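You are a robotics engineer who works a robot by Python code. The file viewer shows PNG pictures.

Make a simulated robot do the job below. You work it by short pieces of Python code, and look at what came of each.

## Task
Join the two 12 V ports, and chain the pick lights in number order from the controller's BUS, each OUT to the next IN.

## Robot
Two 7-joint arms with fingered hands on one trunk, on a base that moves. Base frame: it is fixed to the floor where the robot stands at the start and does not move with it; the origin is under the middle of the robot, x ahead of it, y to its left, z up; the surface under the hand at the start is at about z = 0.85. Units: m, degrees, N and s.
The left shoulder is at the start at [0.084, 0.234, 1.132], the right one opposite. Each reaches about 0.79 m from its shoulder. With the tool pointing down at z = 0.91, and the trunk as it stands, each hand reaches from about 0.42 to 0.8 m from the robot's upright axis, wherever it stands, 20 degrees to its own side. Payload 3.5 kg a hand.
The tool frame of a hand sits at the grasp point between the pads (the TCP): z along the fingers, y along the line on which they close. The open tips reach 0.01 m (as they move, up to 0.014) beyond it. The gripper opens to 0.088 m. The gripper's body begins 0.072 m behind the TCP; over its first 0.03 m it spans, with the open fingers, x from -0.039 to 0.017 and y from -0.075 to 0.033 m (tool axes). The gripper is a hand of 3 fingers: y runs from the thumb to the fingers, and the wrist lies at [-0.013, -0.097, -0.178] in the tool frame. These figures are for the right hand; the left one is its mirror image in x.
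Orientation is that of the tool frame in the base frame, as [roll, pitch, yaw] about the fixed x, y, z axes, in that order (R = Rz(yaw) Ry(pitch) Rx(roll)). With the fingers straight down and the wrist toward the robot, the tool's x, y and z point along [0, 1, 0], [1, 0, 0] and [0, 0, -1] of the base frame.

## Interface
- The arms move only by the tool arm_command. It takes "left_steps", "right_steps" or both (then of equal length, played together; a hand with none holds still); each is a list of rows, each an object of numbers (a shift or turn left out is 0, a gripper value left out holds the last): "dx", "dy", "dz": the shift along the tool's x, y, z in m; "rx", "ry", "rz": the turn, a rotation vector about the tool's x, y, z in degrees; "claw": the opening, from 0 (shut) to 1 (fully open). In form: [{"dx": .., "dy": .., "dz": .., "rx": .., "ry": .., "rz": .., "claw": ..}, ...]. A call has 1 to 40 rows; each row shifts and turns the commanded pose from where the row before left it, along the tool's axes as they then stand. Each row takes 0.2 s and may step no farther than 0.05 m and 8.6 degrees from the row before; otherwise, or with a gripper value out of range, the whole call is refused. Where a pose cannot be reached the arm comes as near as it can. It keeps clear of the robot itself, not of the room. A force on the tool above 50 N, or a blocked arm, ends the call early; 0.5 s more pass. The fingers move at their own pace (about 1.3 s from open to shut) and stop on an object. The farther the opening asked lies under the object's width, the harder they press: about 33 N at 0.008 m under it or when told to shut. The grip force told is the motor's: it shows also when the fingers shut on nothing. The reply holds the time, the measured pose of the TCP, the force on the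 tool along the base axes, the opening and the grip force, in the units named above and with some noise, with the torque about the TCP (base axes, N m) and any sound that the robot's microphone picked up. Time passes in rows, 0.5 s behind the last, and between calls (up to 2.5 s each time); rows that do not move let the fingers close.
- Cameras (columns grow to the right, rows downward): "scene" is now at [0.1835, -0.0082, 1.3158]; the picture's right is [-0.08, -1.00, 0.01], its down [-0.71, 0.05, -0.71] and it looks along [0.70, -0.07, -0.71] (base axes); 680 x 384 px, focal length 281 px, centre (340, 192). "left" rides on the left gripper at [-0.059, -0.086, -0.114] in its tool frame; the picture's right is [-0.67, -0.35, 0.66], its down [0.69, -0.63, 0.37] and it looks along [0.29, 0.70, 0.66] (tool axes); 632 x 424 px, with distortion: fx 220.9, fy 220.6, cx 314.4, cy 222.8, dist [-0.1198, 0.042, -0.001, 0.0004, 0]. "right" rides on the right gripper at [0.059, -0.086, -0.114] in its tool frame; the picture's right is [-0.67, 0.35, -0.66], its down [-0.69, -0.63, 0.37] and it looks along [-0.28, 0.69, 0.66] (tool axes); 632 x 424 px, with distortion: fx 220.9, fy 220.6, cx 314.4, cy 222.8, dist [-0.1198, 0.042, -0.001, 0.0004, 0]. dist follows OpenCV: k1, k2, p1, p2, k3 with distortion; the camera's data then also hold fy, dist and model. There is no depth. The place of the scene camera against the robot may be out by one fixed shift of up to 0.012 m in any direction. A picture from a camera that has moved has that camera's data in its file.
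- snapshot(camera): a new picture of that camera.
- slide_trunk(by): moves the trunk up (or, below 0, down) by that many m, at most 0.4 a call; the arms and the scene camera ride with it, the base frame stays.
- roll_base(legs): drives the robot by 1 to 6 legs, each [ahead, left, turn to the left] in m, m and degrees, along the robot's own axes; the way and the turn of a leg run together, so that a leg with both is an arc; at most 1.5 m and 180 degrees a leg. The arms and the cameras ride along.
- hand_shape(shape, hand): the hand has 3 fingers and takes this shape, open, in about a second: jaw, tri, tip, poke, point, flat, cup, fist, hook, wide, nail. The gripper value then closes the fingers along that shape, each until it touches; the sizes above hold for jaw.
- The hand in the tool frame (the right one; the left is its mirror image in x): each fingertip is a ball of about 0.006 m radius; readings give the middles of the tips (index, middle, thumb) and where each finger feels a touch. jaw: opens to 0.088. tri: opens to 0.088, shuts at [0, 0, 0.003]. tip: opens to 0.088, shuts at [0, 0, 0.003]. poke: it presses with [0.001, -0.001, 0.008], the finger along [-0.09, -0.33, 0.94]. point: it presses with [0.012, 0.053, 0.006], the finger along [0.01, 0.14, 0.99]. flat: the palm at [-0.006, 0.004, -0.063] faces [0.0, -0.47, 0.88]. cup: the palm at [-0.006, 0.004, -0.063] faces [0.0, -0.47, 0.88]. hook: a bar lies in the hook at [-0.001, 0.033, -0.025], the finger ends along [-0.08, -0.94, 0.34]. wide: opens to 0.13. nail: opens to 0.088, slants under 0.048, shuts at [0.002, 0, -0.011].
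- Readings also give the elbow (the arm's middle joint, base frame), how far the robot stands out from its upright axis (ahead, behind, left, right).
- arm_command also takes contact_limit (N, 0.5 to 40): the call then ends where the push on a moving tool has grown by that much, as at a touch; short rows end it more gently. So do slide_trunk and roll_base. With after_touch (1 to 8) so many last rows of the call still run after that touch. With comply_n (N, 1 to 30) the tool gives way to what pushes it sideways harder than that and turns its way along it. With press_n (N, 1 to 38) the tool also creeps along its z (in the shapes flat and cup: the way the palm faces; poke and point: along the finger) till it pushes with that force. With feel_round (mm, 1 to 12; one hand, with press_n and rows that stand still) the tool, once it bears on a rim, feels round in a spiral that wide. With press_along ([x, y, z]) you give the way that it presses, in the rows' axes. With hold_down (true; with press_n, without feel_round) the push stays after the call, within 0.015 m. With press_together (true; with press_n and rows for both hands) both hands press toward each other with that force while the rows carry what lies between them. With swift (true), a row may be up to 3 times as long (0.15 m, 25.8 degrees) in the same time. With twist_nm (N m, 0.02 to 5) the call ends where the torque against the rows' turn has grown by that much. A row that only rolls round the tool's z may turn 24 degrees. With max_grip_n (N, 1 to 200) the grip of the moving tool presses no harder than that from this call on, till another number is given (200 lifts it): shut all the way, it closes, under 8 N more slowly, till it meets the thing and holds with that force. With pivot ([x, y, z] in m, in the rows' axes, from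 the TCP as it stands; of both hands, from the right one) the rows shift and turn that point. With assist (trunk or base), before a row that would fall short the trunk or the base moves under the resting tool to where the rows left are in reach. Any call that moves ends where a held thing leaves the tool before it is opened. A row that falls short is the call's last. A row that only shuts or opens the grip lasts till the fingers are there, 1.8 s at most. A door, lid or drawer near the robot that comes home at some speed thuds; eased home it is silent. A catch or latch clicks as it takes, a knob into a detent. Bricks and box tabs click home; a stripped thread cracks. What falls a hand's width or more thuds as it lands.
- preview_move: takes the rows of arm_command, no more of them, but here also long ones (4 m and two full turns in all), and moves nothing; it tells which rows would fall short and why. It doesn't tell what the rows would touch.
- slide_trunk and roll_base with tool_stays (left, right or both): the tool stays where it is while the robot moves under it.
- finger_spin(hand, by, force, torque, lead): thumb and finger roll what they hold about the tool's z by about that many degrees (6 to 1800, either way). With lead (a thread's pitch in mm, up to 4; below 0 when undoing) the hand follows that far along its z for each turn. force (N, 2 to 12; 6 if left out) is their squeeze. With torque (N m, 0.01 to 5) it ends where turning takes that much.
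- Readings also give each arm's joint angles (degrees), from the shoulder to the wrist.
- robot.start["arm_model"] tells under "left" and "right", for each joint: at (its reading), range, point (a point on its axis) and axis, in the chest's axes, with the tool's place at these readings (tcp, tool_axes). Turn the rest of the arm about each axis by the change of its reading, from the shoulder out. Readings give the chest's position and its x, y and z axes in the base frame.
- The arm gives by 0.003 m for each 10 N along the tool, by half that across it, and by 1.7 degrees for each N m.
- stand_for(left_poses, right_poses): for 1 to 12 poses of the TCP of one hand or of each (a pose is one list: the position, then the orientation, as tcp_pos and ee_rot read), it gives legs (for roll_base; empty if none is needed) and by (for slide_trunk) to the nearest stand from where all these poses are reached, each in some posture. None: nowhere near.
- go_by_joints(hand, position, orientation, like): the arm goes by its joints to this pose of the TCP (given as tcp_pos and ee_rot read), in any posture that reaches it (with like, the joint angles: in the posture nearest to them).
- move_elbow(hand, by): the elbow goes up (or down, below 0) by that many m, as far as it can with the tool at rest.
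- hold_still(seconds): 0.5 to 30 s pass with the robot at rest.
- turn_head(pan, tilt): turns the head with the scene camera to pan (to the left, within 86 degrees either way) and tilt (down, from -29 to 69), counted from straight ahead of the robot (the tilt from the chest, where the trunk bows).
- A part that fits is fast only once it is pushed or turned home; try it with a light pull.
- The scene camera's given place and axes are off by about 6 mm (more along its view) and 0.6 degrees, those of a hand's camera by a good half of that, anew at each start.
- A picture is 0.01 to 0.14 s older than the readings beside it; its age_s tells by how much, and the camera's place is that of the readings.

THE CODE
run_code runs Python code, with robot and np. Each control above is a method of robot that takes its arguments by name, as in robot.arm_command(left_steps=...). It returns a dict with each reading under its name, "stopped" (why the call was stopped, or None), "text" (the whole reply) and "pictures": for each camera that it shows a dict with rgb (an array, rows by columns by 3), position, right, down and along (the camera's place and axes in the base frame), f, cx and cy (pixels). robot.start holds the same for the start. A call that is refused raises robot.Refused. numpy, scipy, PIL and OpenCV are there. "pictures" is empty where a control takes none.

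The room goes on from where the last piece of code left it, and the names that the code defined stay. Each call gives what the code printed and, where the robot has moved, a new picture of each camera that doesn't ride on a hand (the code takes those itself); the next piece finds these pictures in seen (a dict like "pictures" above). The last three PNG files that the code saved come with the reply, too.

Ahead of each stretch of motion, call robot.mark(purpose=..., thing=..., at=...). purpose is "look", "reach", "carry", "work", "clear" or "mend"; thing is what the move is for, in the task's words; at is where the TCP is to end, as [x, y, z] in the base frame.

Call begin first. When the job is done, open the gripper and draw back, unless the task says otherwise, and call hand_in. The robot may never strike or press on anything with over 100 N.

Request:
begin()

```text
The code runs in /workdir/runs/start0.
time_s: 0.0
left_tcp_pos: [0.4709, 0.2578, 1.155]
left_ee_rot: [-179.8, 0.2, 90.0]
left_wrist_force: [-0.3, 0.2, -0.1]
left_ft_torque: [0.01, -0.02, -0.01]
left_opening: 0.0878
left_finger_force: 0.1
left_shape: jaw
left_fingertips: [[-0.0051, 0.0496, 0.0021], [0.0094, 0.0498, 0.0025], [0.0006, -0.05, 0.0005]]
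left_joint angles: [92.5, 85.9, -42.7, 117.6, 123.7, -112.6, 91.9]
left_elbow: [0.2276, 0.4875, 1.2158]
right_tcp_pos: [0.4713, -0.1661, 1.1626]
right_ee_rot: [-179.9, 0.0, 90.0]
right_wrist_force: [0.2, 0.0, 0.5]
right_ft_torque: [0.02, 0.04, 0.03]
right_opening: 0.0877
right_finger_force: 0.0
right_shape: jaw
right_fingertips: [[0.0055, 0.0485, 0.0019], [-0.0089, 0.0498, 0.0025], [0.0002, -0.0495, 0.0012]]
right_joint angles: [120.8, 76.2, -72.5, 117.2, -123.3, 104.6, -143.5]
right_elbow: [0.2582, -0.4361, 1.2759]
trunk travel left (down, up): [-0.2, 0.255]
robot x, y, heading: [0.0013, 0.0042, 0.0]
stands out: [0.536, 0.23, 0.555, 0.498]
chest position: [0.0244, 0.0016, 1.1225]
chest axes: [[0.9848, -0.0001, -0.1739], [0.0, 1.0, -0.0003], [0.1739, 0.0003, 0.9848]]
head pan, tilt: [-4.8, 35.1]
at 0 s; pictures: scene
```

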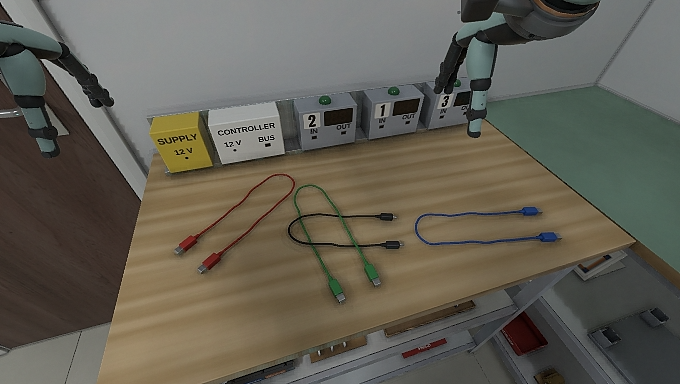

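```python
import numpy as np, cv2
from PIL import Image
print(robot.start.keys())
print(robot.start['text'])
p=robot.start['pictures']['scene']
print({k:v for k,v in p.items() if k!='rgb'})
print(robot.start['arm_model'])
def save(img,name,box=None,s=1):
    im=Image.fromarray(img)
    if box: im=im.crop(box)
    if s!=1: im=im.resize((int(im.width*s),int(im.height*s)),Image.LANCZOS)
    im.save(name)
save(p['rgb'],'a.png',(140,70,500,190),4)
save(p['rgb'],'b.png',(160,160,580,320),4)
l=robot.snapshot(camera='left'); r=robot.snapshot(camera='right')
print(l.keys())
save(np.hstack([l['pictures']['left']['rgb'],r['pictures']['right']['rgb']]),'c.png')
```

```text
dict_keys(['stopped', 'text', 'time_s', 'left_tcp_pos', 'left_ee_rot', 'left_wrist_force', 'left_ft_torque', 'left_opening', 'left_finger_force', 'left_shape', 'left_fingertips', 'left_joint angles', 'left_elbow', 'right_tcp_pos', 'right_ee_rot', 'right_wrist_force', 'right_ft_torque', 'right_opening', 'right_finger_force', 'right_shape', 'right_fingertips', 'right_joint angles', 'right_elbow', 'trunk travel left (down, up)', 'robot x, y, heading', 'stands out', 'chest position', 'chest axes', 'head pan, tilt', 'pictures', 'arm_model'])
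time_s: 0.0
left_tcp_pos: [0.4709, 0.2578, 1.155]
left_ee_rot: [-179.8, 0.2, 90.0]
left_wrist_force: [-0.3, 0.2, -0.1]
left_ft_torque: [0.01, -0.02, -0.01]
left_opening: 0.0878
left_finger_force: 0.1
left_shape: jaw
left_fingertips: [[-0.0051, 0.0496, 0.0021], [0.0094, 0.0498, 0.0025], [0.0006, -0.05, 0.0005]]
left_joint angles: [92.5, 85.9, -42.7, 117.6, 123.7, -112.6, 91.9]
left_elbow: [0.2276, 0.4875, 1.2158]
right_tcp_pos: [0.4713, -0.1661, 1.1626]
right_ee_rot: [-179.9, 0.0, 90.0]
right_wrist_force: [0.2, 0.0, 0.5]
right_ft_torque: [0.02, 0.04, 0.03]
right_opening: 0.0877
right_finger_force: 0.0
right_shape: jaw
right_fingertips: [[0.0055, 0.0485, 0.0019], [-0.0089, 0.0498, 0.0025], [0.0002, -0.0495, 0.0012]]
right_joint angles: [120.8, 76.2, -72.5, 117.2, -123.3, 104.6, -143.5]
right_elbow: [0.2582, -0.4361, 1.2759]
trunk travel left (down, up): [-0.2, 0.255]
robot x, y, heading: [0.0013, 0.0042, 0.0]
stands out: [0.536, 0.23, 0.555, 0.498]
chest position: [0.0244, 0.0016, 1.1225]
chest axes: [[0.9848, -0.0001, -0.1739], [0.0, 1.0, -0.0003], [0.1739, 0.0003, 0.9848]]
head pan, tilt: [-4.8, 35.1]
{'position': array([ 0.1835, -0.0082,  1.3158]), 'right': array([-0.0824, -0.9965,  0.0149]), 'down': array([-0.7064,  0.0479, -0.7062]), 'along': array([ 0.703 , -0.0687, -0.7078]), 'f': 281.3, 'cx': 340.0, 'cy': 192.0, 'age_s': 0.019}
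{'left': {'at': [92.47, 85.93, -42.71, 117.6, 123.72, -112.63, 91.89], 'range': [[-66.0, 170.0], [-23.0, 147.0], [-147.0, 147.0], [2.0, 144.0], [-164.0, 164.0], [-164.0, 164.0], [-172.0, 172.0]], 'point': [[0.0363, 0.1726, 0.0008], [0.0562, 0.2339, 0.0207], [0.0888, 0.3139, 0.0471], [0.1822, 0.4873, 0.1275], [0.2326, 0.429, 0.1846], [0.3031, 0.27, 0.2714], [0.3434, 0.27, 0.234]], 'axis': [[0.001, -0.9552, -0.2958], [-0.046, -0.2956, 0.9542], [-0.3613, -0.8856, -0.2917], [0.7155, -0.0627, -0.6958], [-0.3625, 0.8181, -0.4465], [-0.9554, 0.0275, -0.294], [-0.7329, -0.0003, 0.6803]], 'slides': [False, False, False, False, False, False, False], 'tcp': [0.4298, 0.2573, 0.1134], 'tool_axes': [[-0.0009, 1.0, -0.0005], [0.9844, 0.001, 0.1759], [0.1759, -0.0003, -0.9844]]}, 'right': {'at': [120.81, 76.16, -72.46, 117.21, -123.26, 104.58, -143.48], 'range': [[-66.0, 170.0], [-23.0, 147.0], [-147.0, 147.0], [2.0, 144.0], [-164.0, 164.0], [-164.0, 164.0], [-172.0, 172.0]], 'point': [[0.0363, -0.1734, 0.0007], [0.0534, -0.2319, 0.0295], [0.0932, -0.2988, 0.0753], [0.202, -0.4356, 0.1966], [0.2465, -0.3603, 0.2361], [0.3016, -0.1787, 0.2781], [0.3419, -0.1787, 0.2407]], 'axis': [[-0.0009, -0.9554, 0.2952], [0.5147, -0.2535, -0.819], [0.4412, -0.7408, 0.5066], [-0.7124, 0.0542, 0.6997], [0.2837, 0.9342, 0.2164], [0.0154, 0.6968, -0.7171], [0.7325, 0.001, -0.6807]], 'slides': [False, False, False, False, False, False, False], 'tcp': [0.4282, -0.1658, 0.1201], 'tool_axes': [[-0.0002, 1.0, 0.0013], [0.9845, -0.0001, 0.1754], [0.1754, 0.0014, -0.9845]]}}
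dict_keys(['stopped', 'text', 'taken', 'pictures'])
at 0 s; pictures: a.png, b.png, c.png
```

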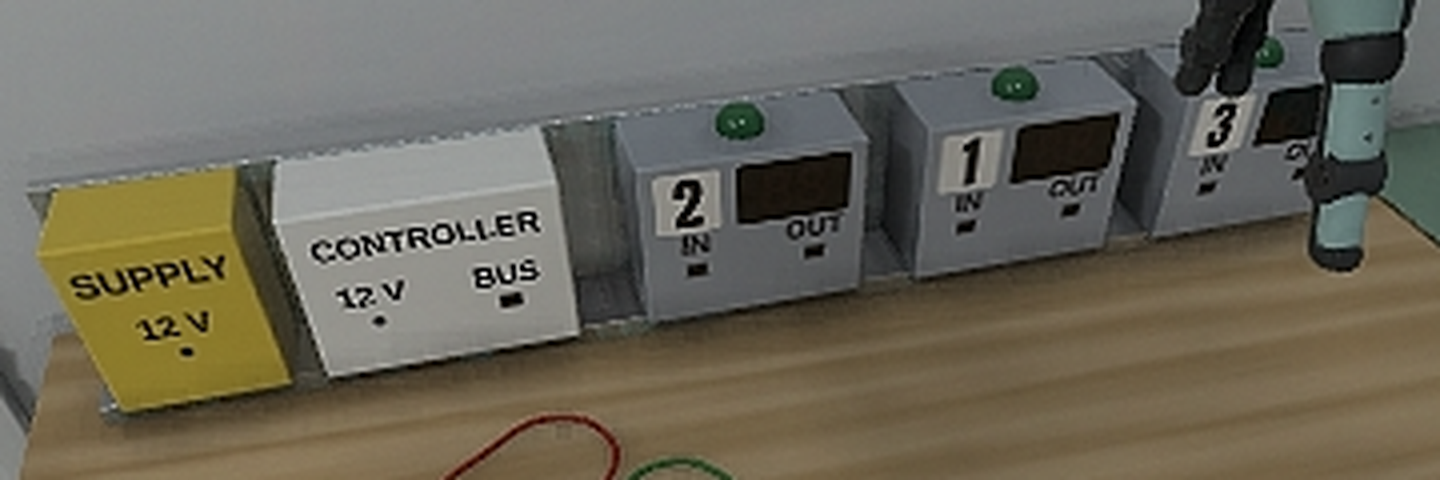

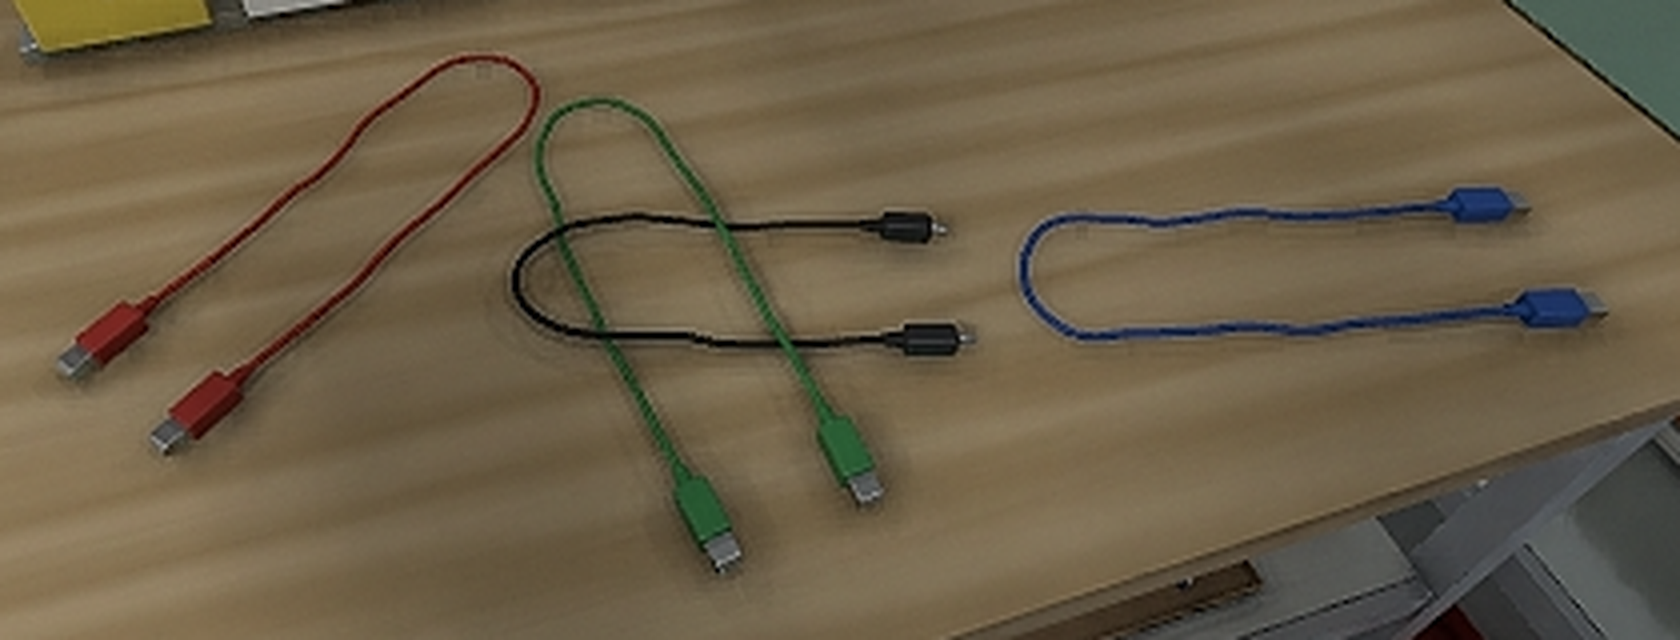

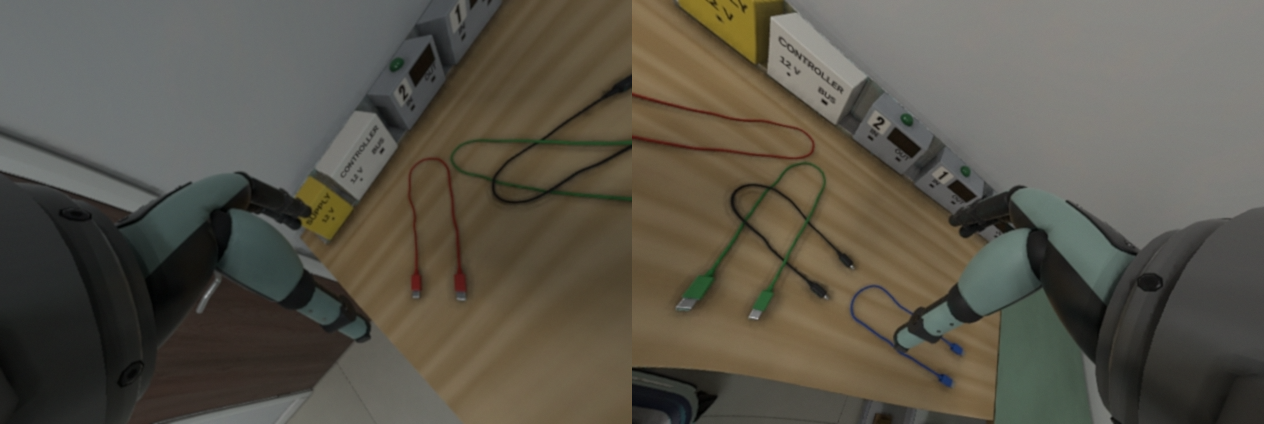

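```python
from scipy.spatial.transform import Rotation as Rot
from scipy.optimize import least_squares
def snap(cam,n=1):
    ps=[robot.snapshot(camera=cam)['pictures'][cam] for i in range(n)]
    p=dict(ps[-1]); p['rgb']=np.mean([q['rgb'].astype(float) for q in ps],0).round().astype(np.uint8)
    for k in ('position','right','down','along'):
        p[k]=np.mean([q[k] for q in ps],0)
    return p
S0=snap('scene',8); L0=snap('left',8); R0=snap('right',8)
for P in (S0,L0,R0): print({k:v for k,v in P.items() if k!='rgb'})
save(S0['rgb'],'a.png',(270,170,420,315),8)
save(L0['rgb'],'b.png',(390,50,632,320),4)
save(R0['rgb'],'c.png',(20,140,350,400),4)
print(robot.snapshot(camera='scene')['text'])
```

```text
{'position': array([ 0.1835, -0.0082,  1.3158]), 'right': array([-0.0824, -0.9965,  0.0149]), 'down': array([-0.7064,  0.0479, -0.7062]), 'along': array([ 0.703 , -0.0687, -0.7078]), 'f': 281.3, 'cx': 340.0, 'cy': 192.0, 'age_s': 0.019}
{'position': array([0.3866, 0.1988, 1.2684]), 'right': array([-0.3472, -0.672 , -0.6541]), 'down': array([-0.632 ,  0.6831, -0.3663]), 'along': array([ 0.6928,  0.2861, -0.6619]), 'f': 220.9, 'cx': 314.4, 'cy': 222.8, 'fy': 220.6, 'dist': array([-0.1198,  0.042 , -0.001 ,  0.0004,  0.    ]), 'model': 'radial', 'age_s': 0.049}
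{'position': array([ 0.386 , -0.1062,  1.278 ]), 'right': array([ 0.3502, -0.6708,  0.6538]), 'down': array([-0.6305, -0.685 , -0.365 ]), 'along': array([ 0.6927, -0.2844, -0.6628]), 'f': 220.9, 'cx': 314.4, 'cy': 222.8, 'fy': 220.6, 'dist': array([-0.1198,  0.042 , -0.001 ,  0.0004,  0.    ]), 'model': 'radial', 'age_s': 0.032}
taken
at 0 s; pictures: a.png, b.png, c.png
```

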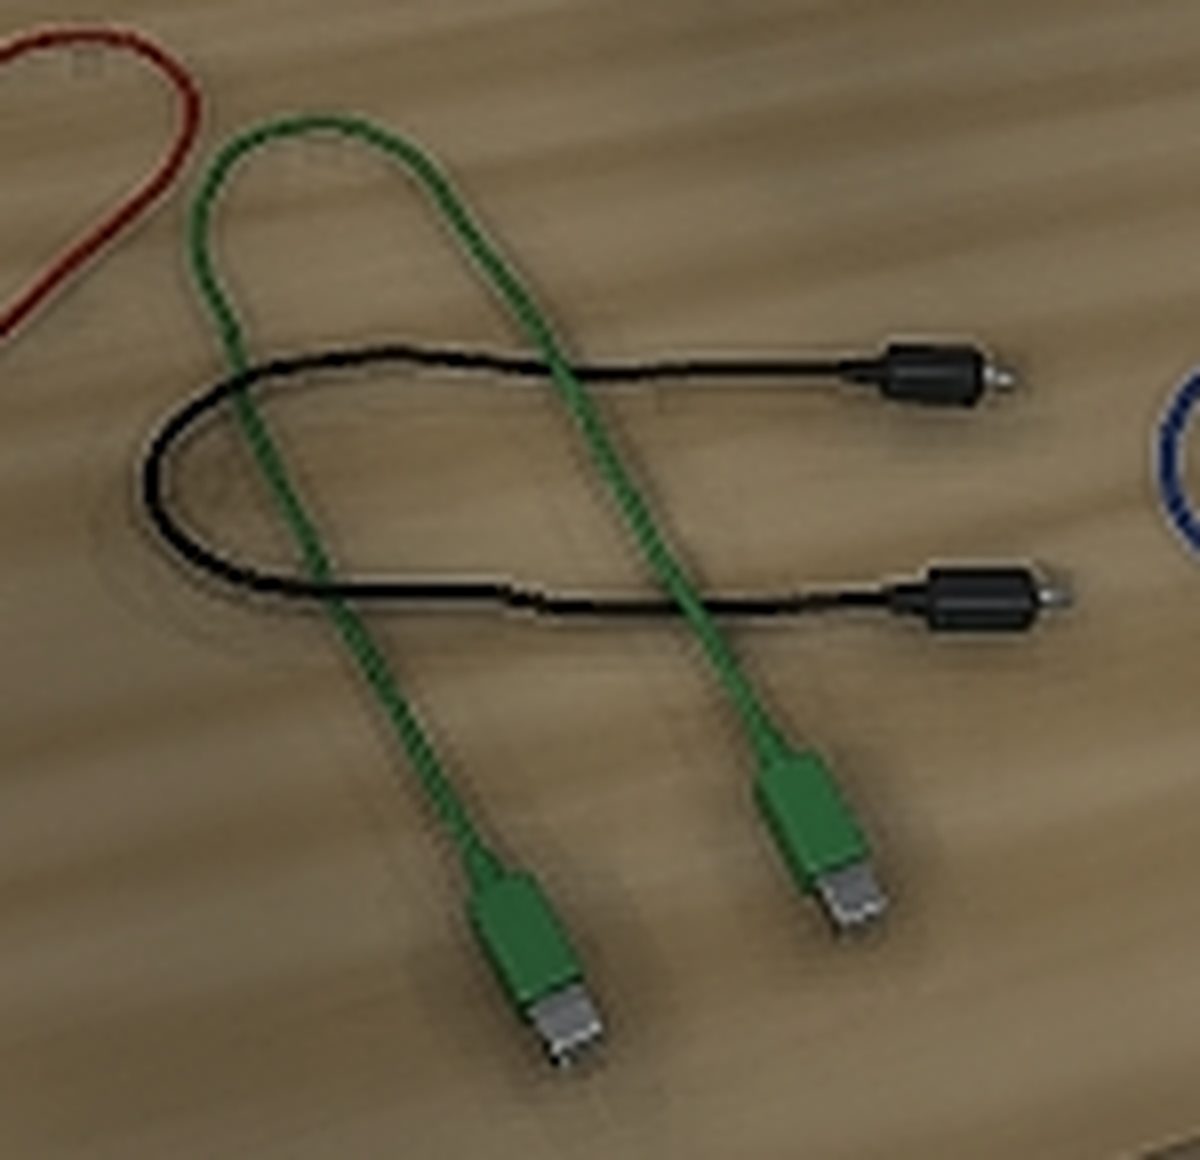

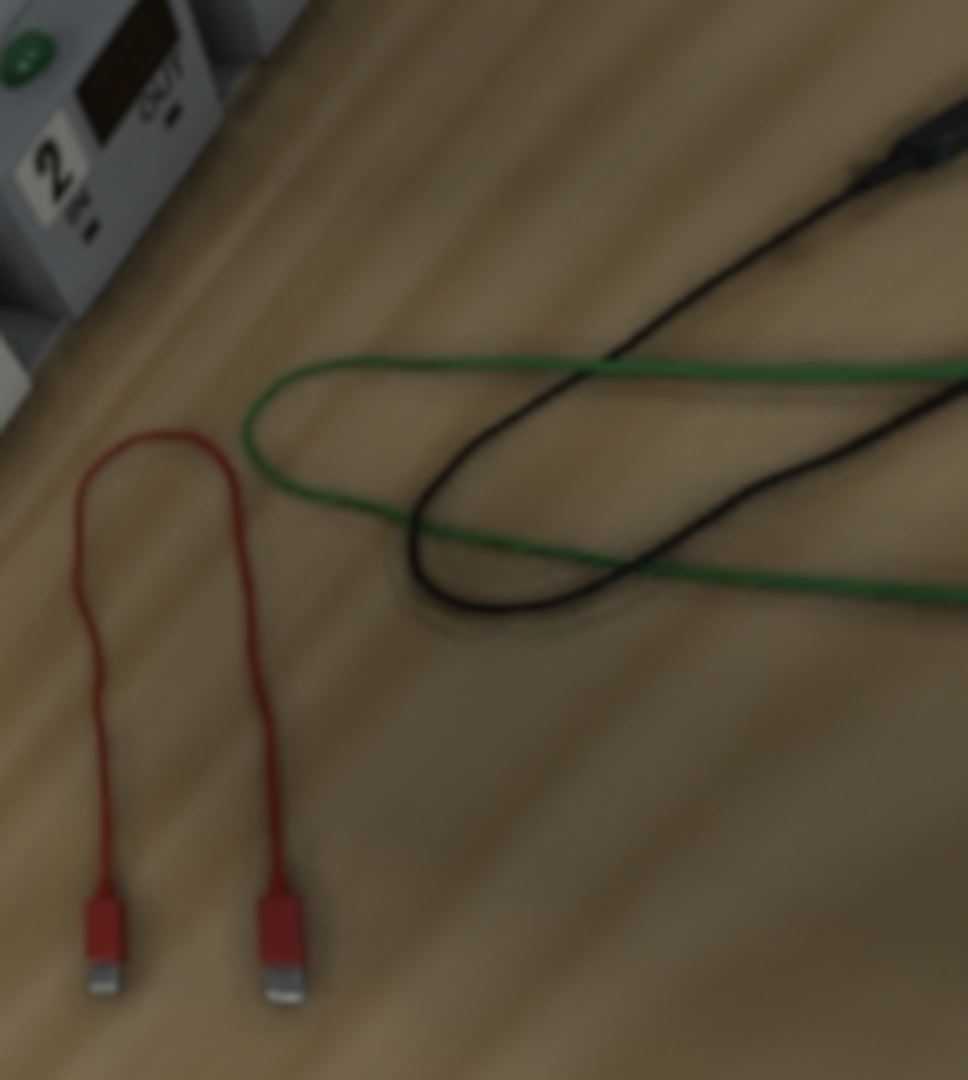

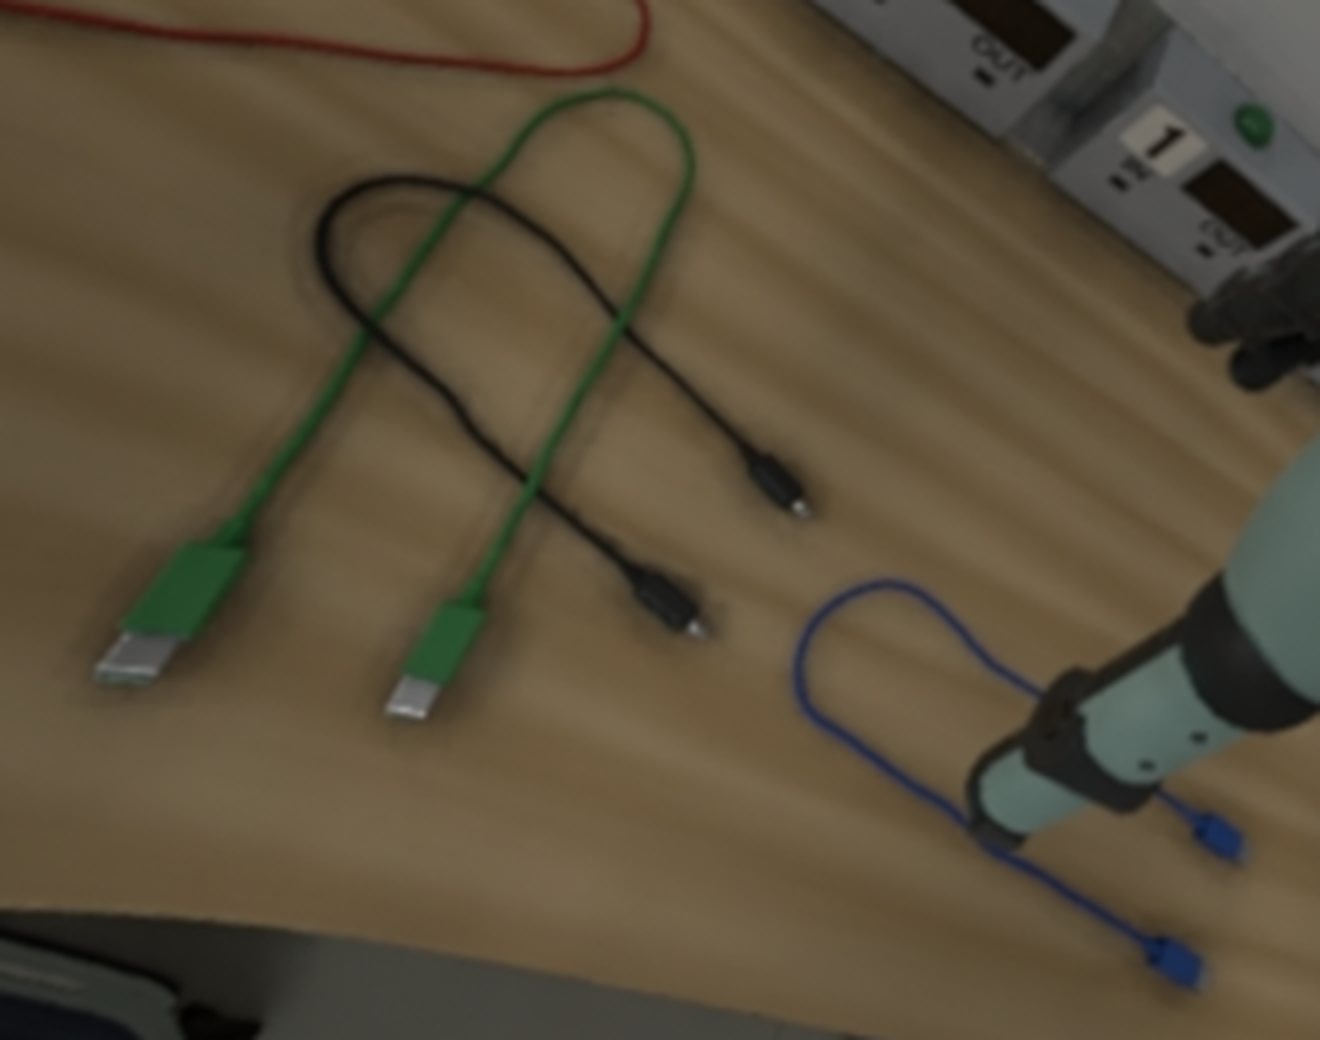

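```python
def Kd(P):
    K=np.array([[P['f'],0,P['cx']],[0,P.get('fy',P['f']),P['cy']],[0,0,1.]])
    return K,np.array(P.get('dist',np.zeros(5)),float)
def Rc(P):
    M=np.array([P['right'],P['down'],P['along']]).T
    u,s,vt=np.linalg.svd(M); return u@vt
def ray(P,uv):
    K,d=Kd(P)
    xy=cv2.undistortPointsIter(np.array(uv,float).reshape(-1,1,2),K,d,None,None,(3,60,1e-10)).reshape(-1,2)
    v=np.c_[xy,np.ones(len(xy))]@Rc(P).T
    v/=np.linalg.norm(v,axis=1)[:,None]
    return v[0] if np.ndim(uv)==1 else v
def proj(P,X):
    K,d=Kd(P); X=np.array(X,float); sh=X.shape
    c=(X.reshape(-1,3)-P['position'])@Rc(P)
    x=c[:,0]/c[:,2]; y=c[:,1]/c[:,2]; r2=x*x+y*y
    k=1+d[0]*r2+d[1]*r2*r2+d[4]*r2**3
    xd=x*k+2*d[2]*x*y+d[3]*(r2+2*x*x); yd=y*k+d[2]*(r2+2*y*y)+2*d[3]*x*y
    o=np.c_[K[0,0]*xd+K[0,2],K[1,1]*yd+K[1,2]]
    o[c[:,2]<=0]=-1e4
    return o.reshape(sh[:-1]+(2,))
def onz(P,uv,z):
    v=ray(P,uv); return P['position']+v*((z-P['position'][2])/v[...,2])[...,None]
def tri(obs):
    A=np.zeros((3,3));b=np.zeros(3)
    for P,uv in obs:
        v=ray(P,uv);M=np.eye(3)-np.outer(v,v);A+=M;b+=M@P['position']
    X=np.linalg.solve(A,b)
    return X,[np.round(proj(P,X)-uv,1) for P,uv in obs]
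def rect(P,o,eu,ev,nu,nv,res,interp=cv2.INTER_CUBIC):
    u,v=np.meshgrid(np.arange(nu)*res,np.arange(nv)*res)
    X=np.array(o)+u[...,None]*np.array(eu)+v[...,None]*np.array(ev)
    m=proj(P,X).astype(np.float32)
    return cv2.remap(P['rgb'],m[...,0],m[...,1],interp)
def zoom(P,name,box,s,gain=1.0,grid=10):
    x0,y0,x1,y1=box
    u,v=np.meshgrid(x0+np.arange(int((x1-x0)*s))/s,y0+np.arange(int((y1-y0)*s))/s)
    im=cv2.remap(P['rgb'],u.astype(np.float32),v.astype(np.float32),cv2.INTER_CUBIC)
    im=np.clip(im.astype(float)*gain,0,255).astype(np.uint8)
    if grid:
        for x in range(int(np.ceil(x0/grid))*grid,int(x1),grid):
            cv2.line(im,(int((x-x0)*s),0),(int((x-x0)*s),8),(255,255,0),1); cv2.putText(im,str(x),(int((x-x0)*s)+2,20),0,0.35,(255,255,0),1)
        for y in range(int(np.ceil(y0/grid))*grid,int(y1),grid):
            cv2.line(im,(0,int((y-y0)*s)),(8,int((y-y0)*s)),(255,255,0),1); cv2.putText(im,str(y),(10,int((y-y0)*s)+4),0,0.35,(255,255,0),1)
    if name: Image.fromarray(im).save(name)
    return im
def blob(P,uv,r=4,bg=None):
    g=P['rgb'].astype(float).mean(2); u,v=int(round(uv[0])),int(round(uv[1]))
    w=g[v-r:v+r+1,u-r:u+r+1]; b=np.percentile(w,65) if bg is None else bg
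    d=np.clip(b-w-0.25*(b-w.min()),0,None); yy,xx=np.mgrid[-r:r+1,-r:r+1]
    return np.array([u+(d*xx).sum()/d.sum(),v+(d*yy).sum()/d.sum()])
zoom(L0,'a.png',(290,0,500,250),5,1.6)
zoom(R0,'b.png',(40,0,390,250),4,1.6)
zoom(S0,'c.png',(140,70,500,190),4,1.3)
```

```text
at 0 s; pictures: a.png, b.png, c.png
```

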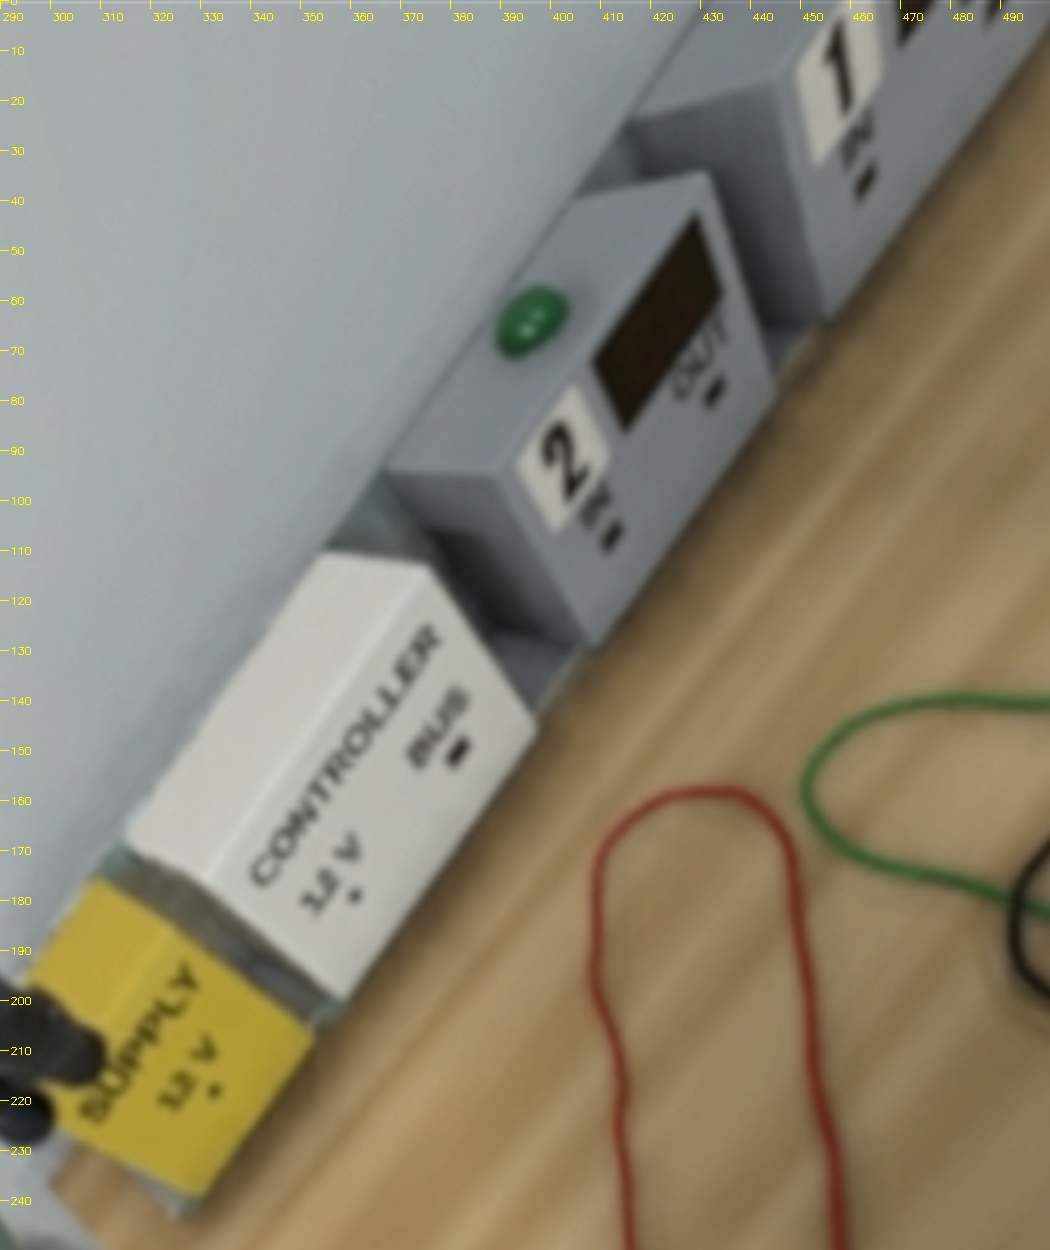

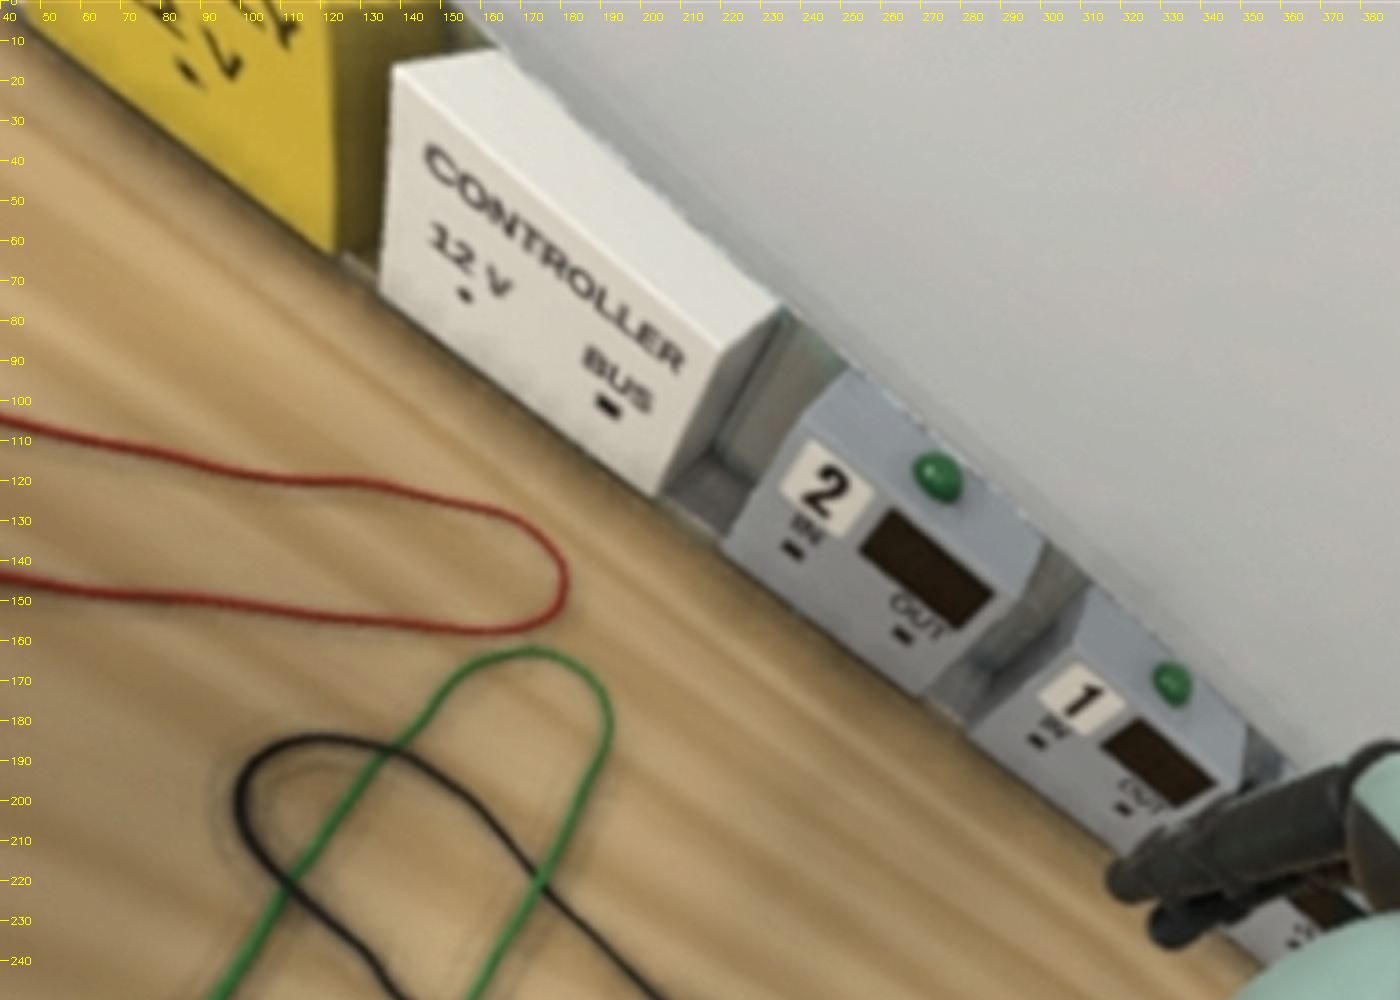

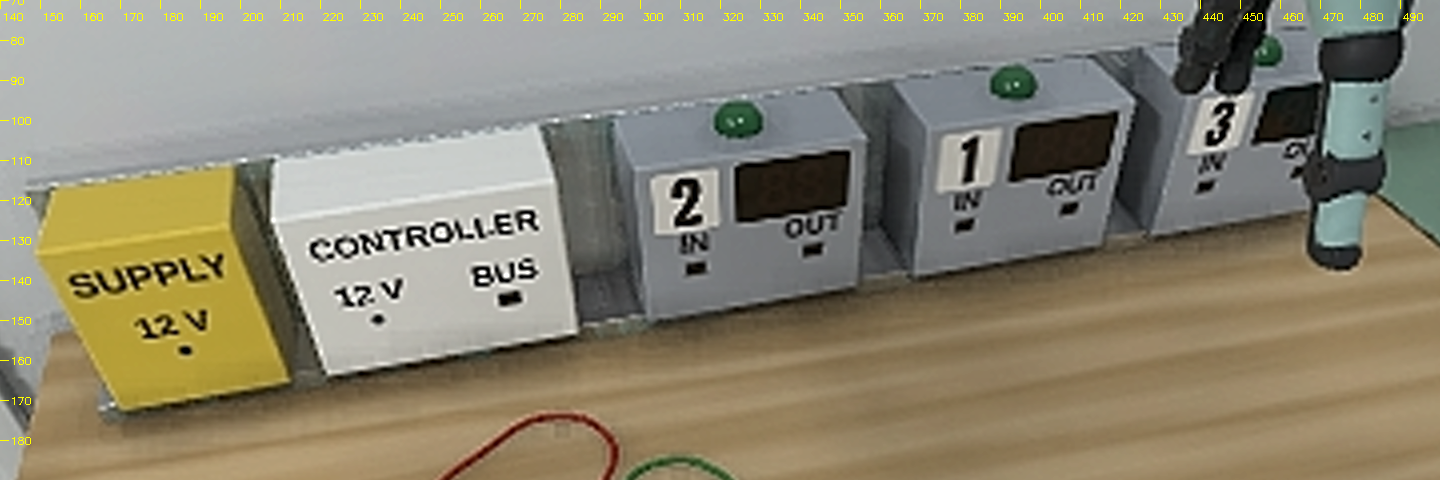

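```python
obs0={'S12':dict(S=(186.2,157.5),L=(333,218),R=(86.5,18)),
'C12':dict(S=(234.5,149.7),L=(361,179),R=(156,73.7)),
'BUS':dict(S=(267.5,144.5),L=(381.5,150.5),R=(192,101.5)),
'2IN':dict(S=(314,137),L=(412.2,107.2),R=(238.2,137.5)),
'2OUT':dict(S=(343.2,132.2),L=(433,78.5),R=(265.7,159)),
'1IN':dict(S=(381,126.2),L=(463,36.5),R=(299.2,185.2)),
'1OUT':dict(S=(407.2,122),R=(320.7,202)),
'3IN':dict(S=(441.3,116.7)),
}
C0=dict(S=S0,L=L0,R=R0)
for k,o in obs0.items():
    for c in o: o[c]=blob(C0[c],o[c],3)
    if len(o)>1:
        X,e=tri([(C0[c],o[c]) for c in o]); print(k,X.round(4),e)
        if 'L' in o: print('    LR',tri([(C0[c],o[c]) for c in 'LR'])[0].round(4))
# plugs
print(tri([(S0,(270+565/8,170+1025/8)),(R0,(20+135/4,140+658/4))]))
print(tri([(S0,(270+850/8,170+895/8)),(R0,(20+413/4,140+698/4))]))
print(tri([(S0,(270+995/8,170+378/8)),(R0,(20+798/4,140+507/4))]))
print(tri([(S0,(160+72/4,160+362/4)),(L0,(390+103/4,50+978/4))]))
print(tri([(S0,(160+168/4,160+437/4)),(L0,(390+283/4,50+985/4))]))
im=rect(S0,[0.85,0.45,0.855],[0,-1,0],[-1,0,0],1500,900,0.0007)
for y in np.arange(0.4,-0.6,-0.1):
    u=int((0.45-y)/0.0007); cv2.line(im,(u,0),(u,900),(255,255,0),1); cv2.putText(im,'%.1f'%y,(u+2,14),0,0.5,(255,255,0),1)
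for x in np.arange(0.8,0.2,-0.1):
    v=int((0.85-x)/0.0007); cv2.line(im,(0,v),(1500,v),(255,255,0),1); cv2.putText(im,'%.1f'%x,(2,v-2),0,0.5,(255,255,0),1)
save(im,'a.png')
```

```text
S12 [0.7305 0.3057 0.9041] [array([-2.7, -0.2]), array([ 1.9, -0. ]), array([3.5, 1.2])]
    LR [0.7302 0.3086 0.9046]
C12 [0.7558 0.1998 0.9032] [array([-2.2, -0.3]), array([1.9, 0.4]), array([2.4, 0.3])]
    LR [0.7547 0.202  0.9047]
BUS [0.7743 0.1226 0.9021] [array([-1.8, -0.4]), array([1.8, 0.6]), array([2. , 0.1])]
    LR [0.7728 0.1246 0.9043]
2IN [0.8013 0.0059 0.9017] [array([-1.4, -0.5]), array([1.8, 1. ]), array([ 1.7, -0.1])]
    LR [0.7993 0.008  0.9044]
2OUT [ 0.8202 -0.0721  0.9009] [array([-1.2, -0.6]), array([1.7, 1.2]), array([ 1.6, -0.1])]
    LR [ 0.8178 -0.0697  0.904 ]
1IN [ 0.8454 -0.1797  0.9002] [array([-0.9, -0.7]), array([1.6, 1.6]), array([ 1.4, -0.2])]
    LR [ 0.8426 -0.1768  0.9037]
1OUT [ 0.8496 -0.2537  0.9068] [array([-0.6, -0.3]), array([0.1, 0.6])]
(array([ 0.38287247, -0.03227545,  0.87074634]), [array([-0., -0.]), array([0. , 0.1])])
(array([ 0.40749659, -0.09554616,  0.8686285 ]), [array([0., 0.]), array([-0., -0.])])
(array([ 0.55057682, -0.15871438,  0.8640123 ]), [array([-0.3, -0.1]), array([0.1, 0.3])])
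(array([0.50888908, 0.27265699, 0.84776896]), [array([-1.2,  0.9]), array([ 0.1, -1.4])])
(array([0.46362305, 0.21571547, 0.84928742]), [array([-1.2,  1. ]), array([ 0.1, -1.5])])
at 0 s; pictures: a.png
```

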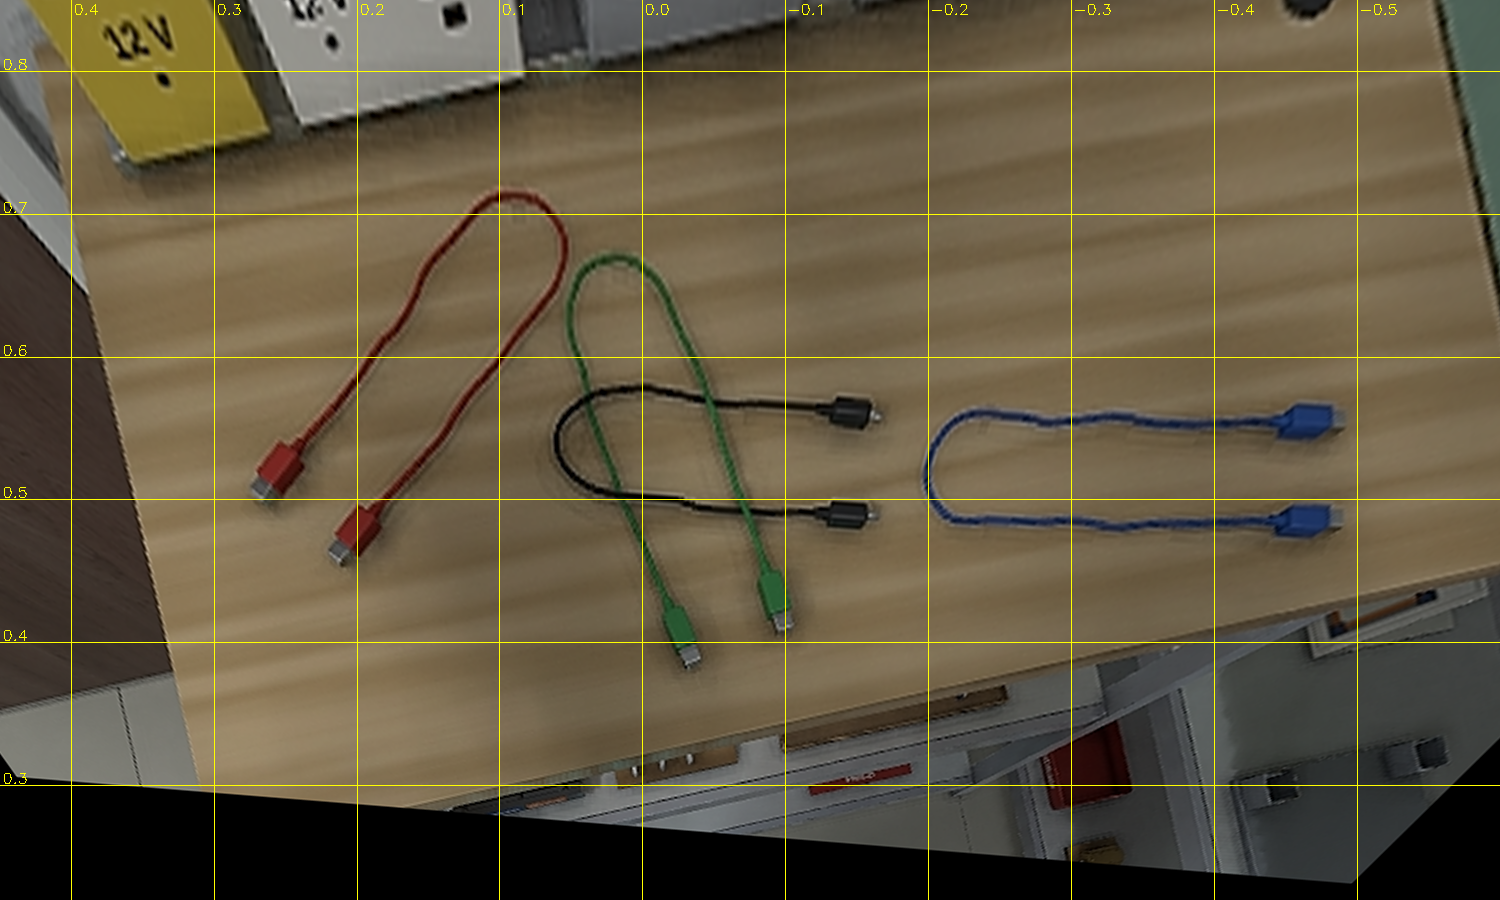

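```python
a=zoom(S0,None,(515,200,570,248),12,1.5); b=zoom(S0,None,(370,206,410,254),12,1.5)
save(np.hstack([a,b]),'a.png')
a=zoom(S0,None,(168,228,228,280),12,1.5); b=zoom(S0,None,(322,257,388,309),12,1.5)
save(np.hstack([a,b]),'b.png')
a=zoom(R0,None,(38,265,150,325),10,1.8); b=zoom(L0,None,(400,255,512,315),10,1.8)
save(np.vstack([a,b]),'c.png')
```

```text
at 0 s; pictures: a.png, b.png, c.png
```

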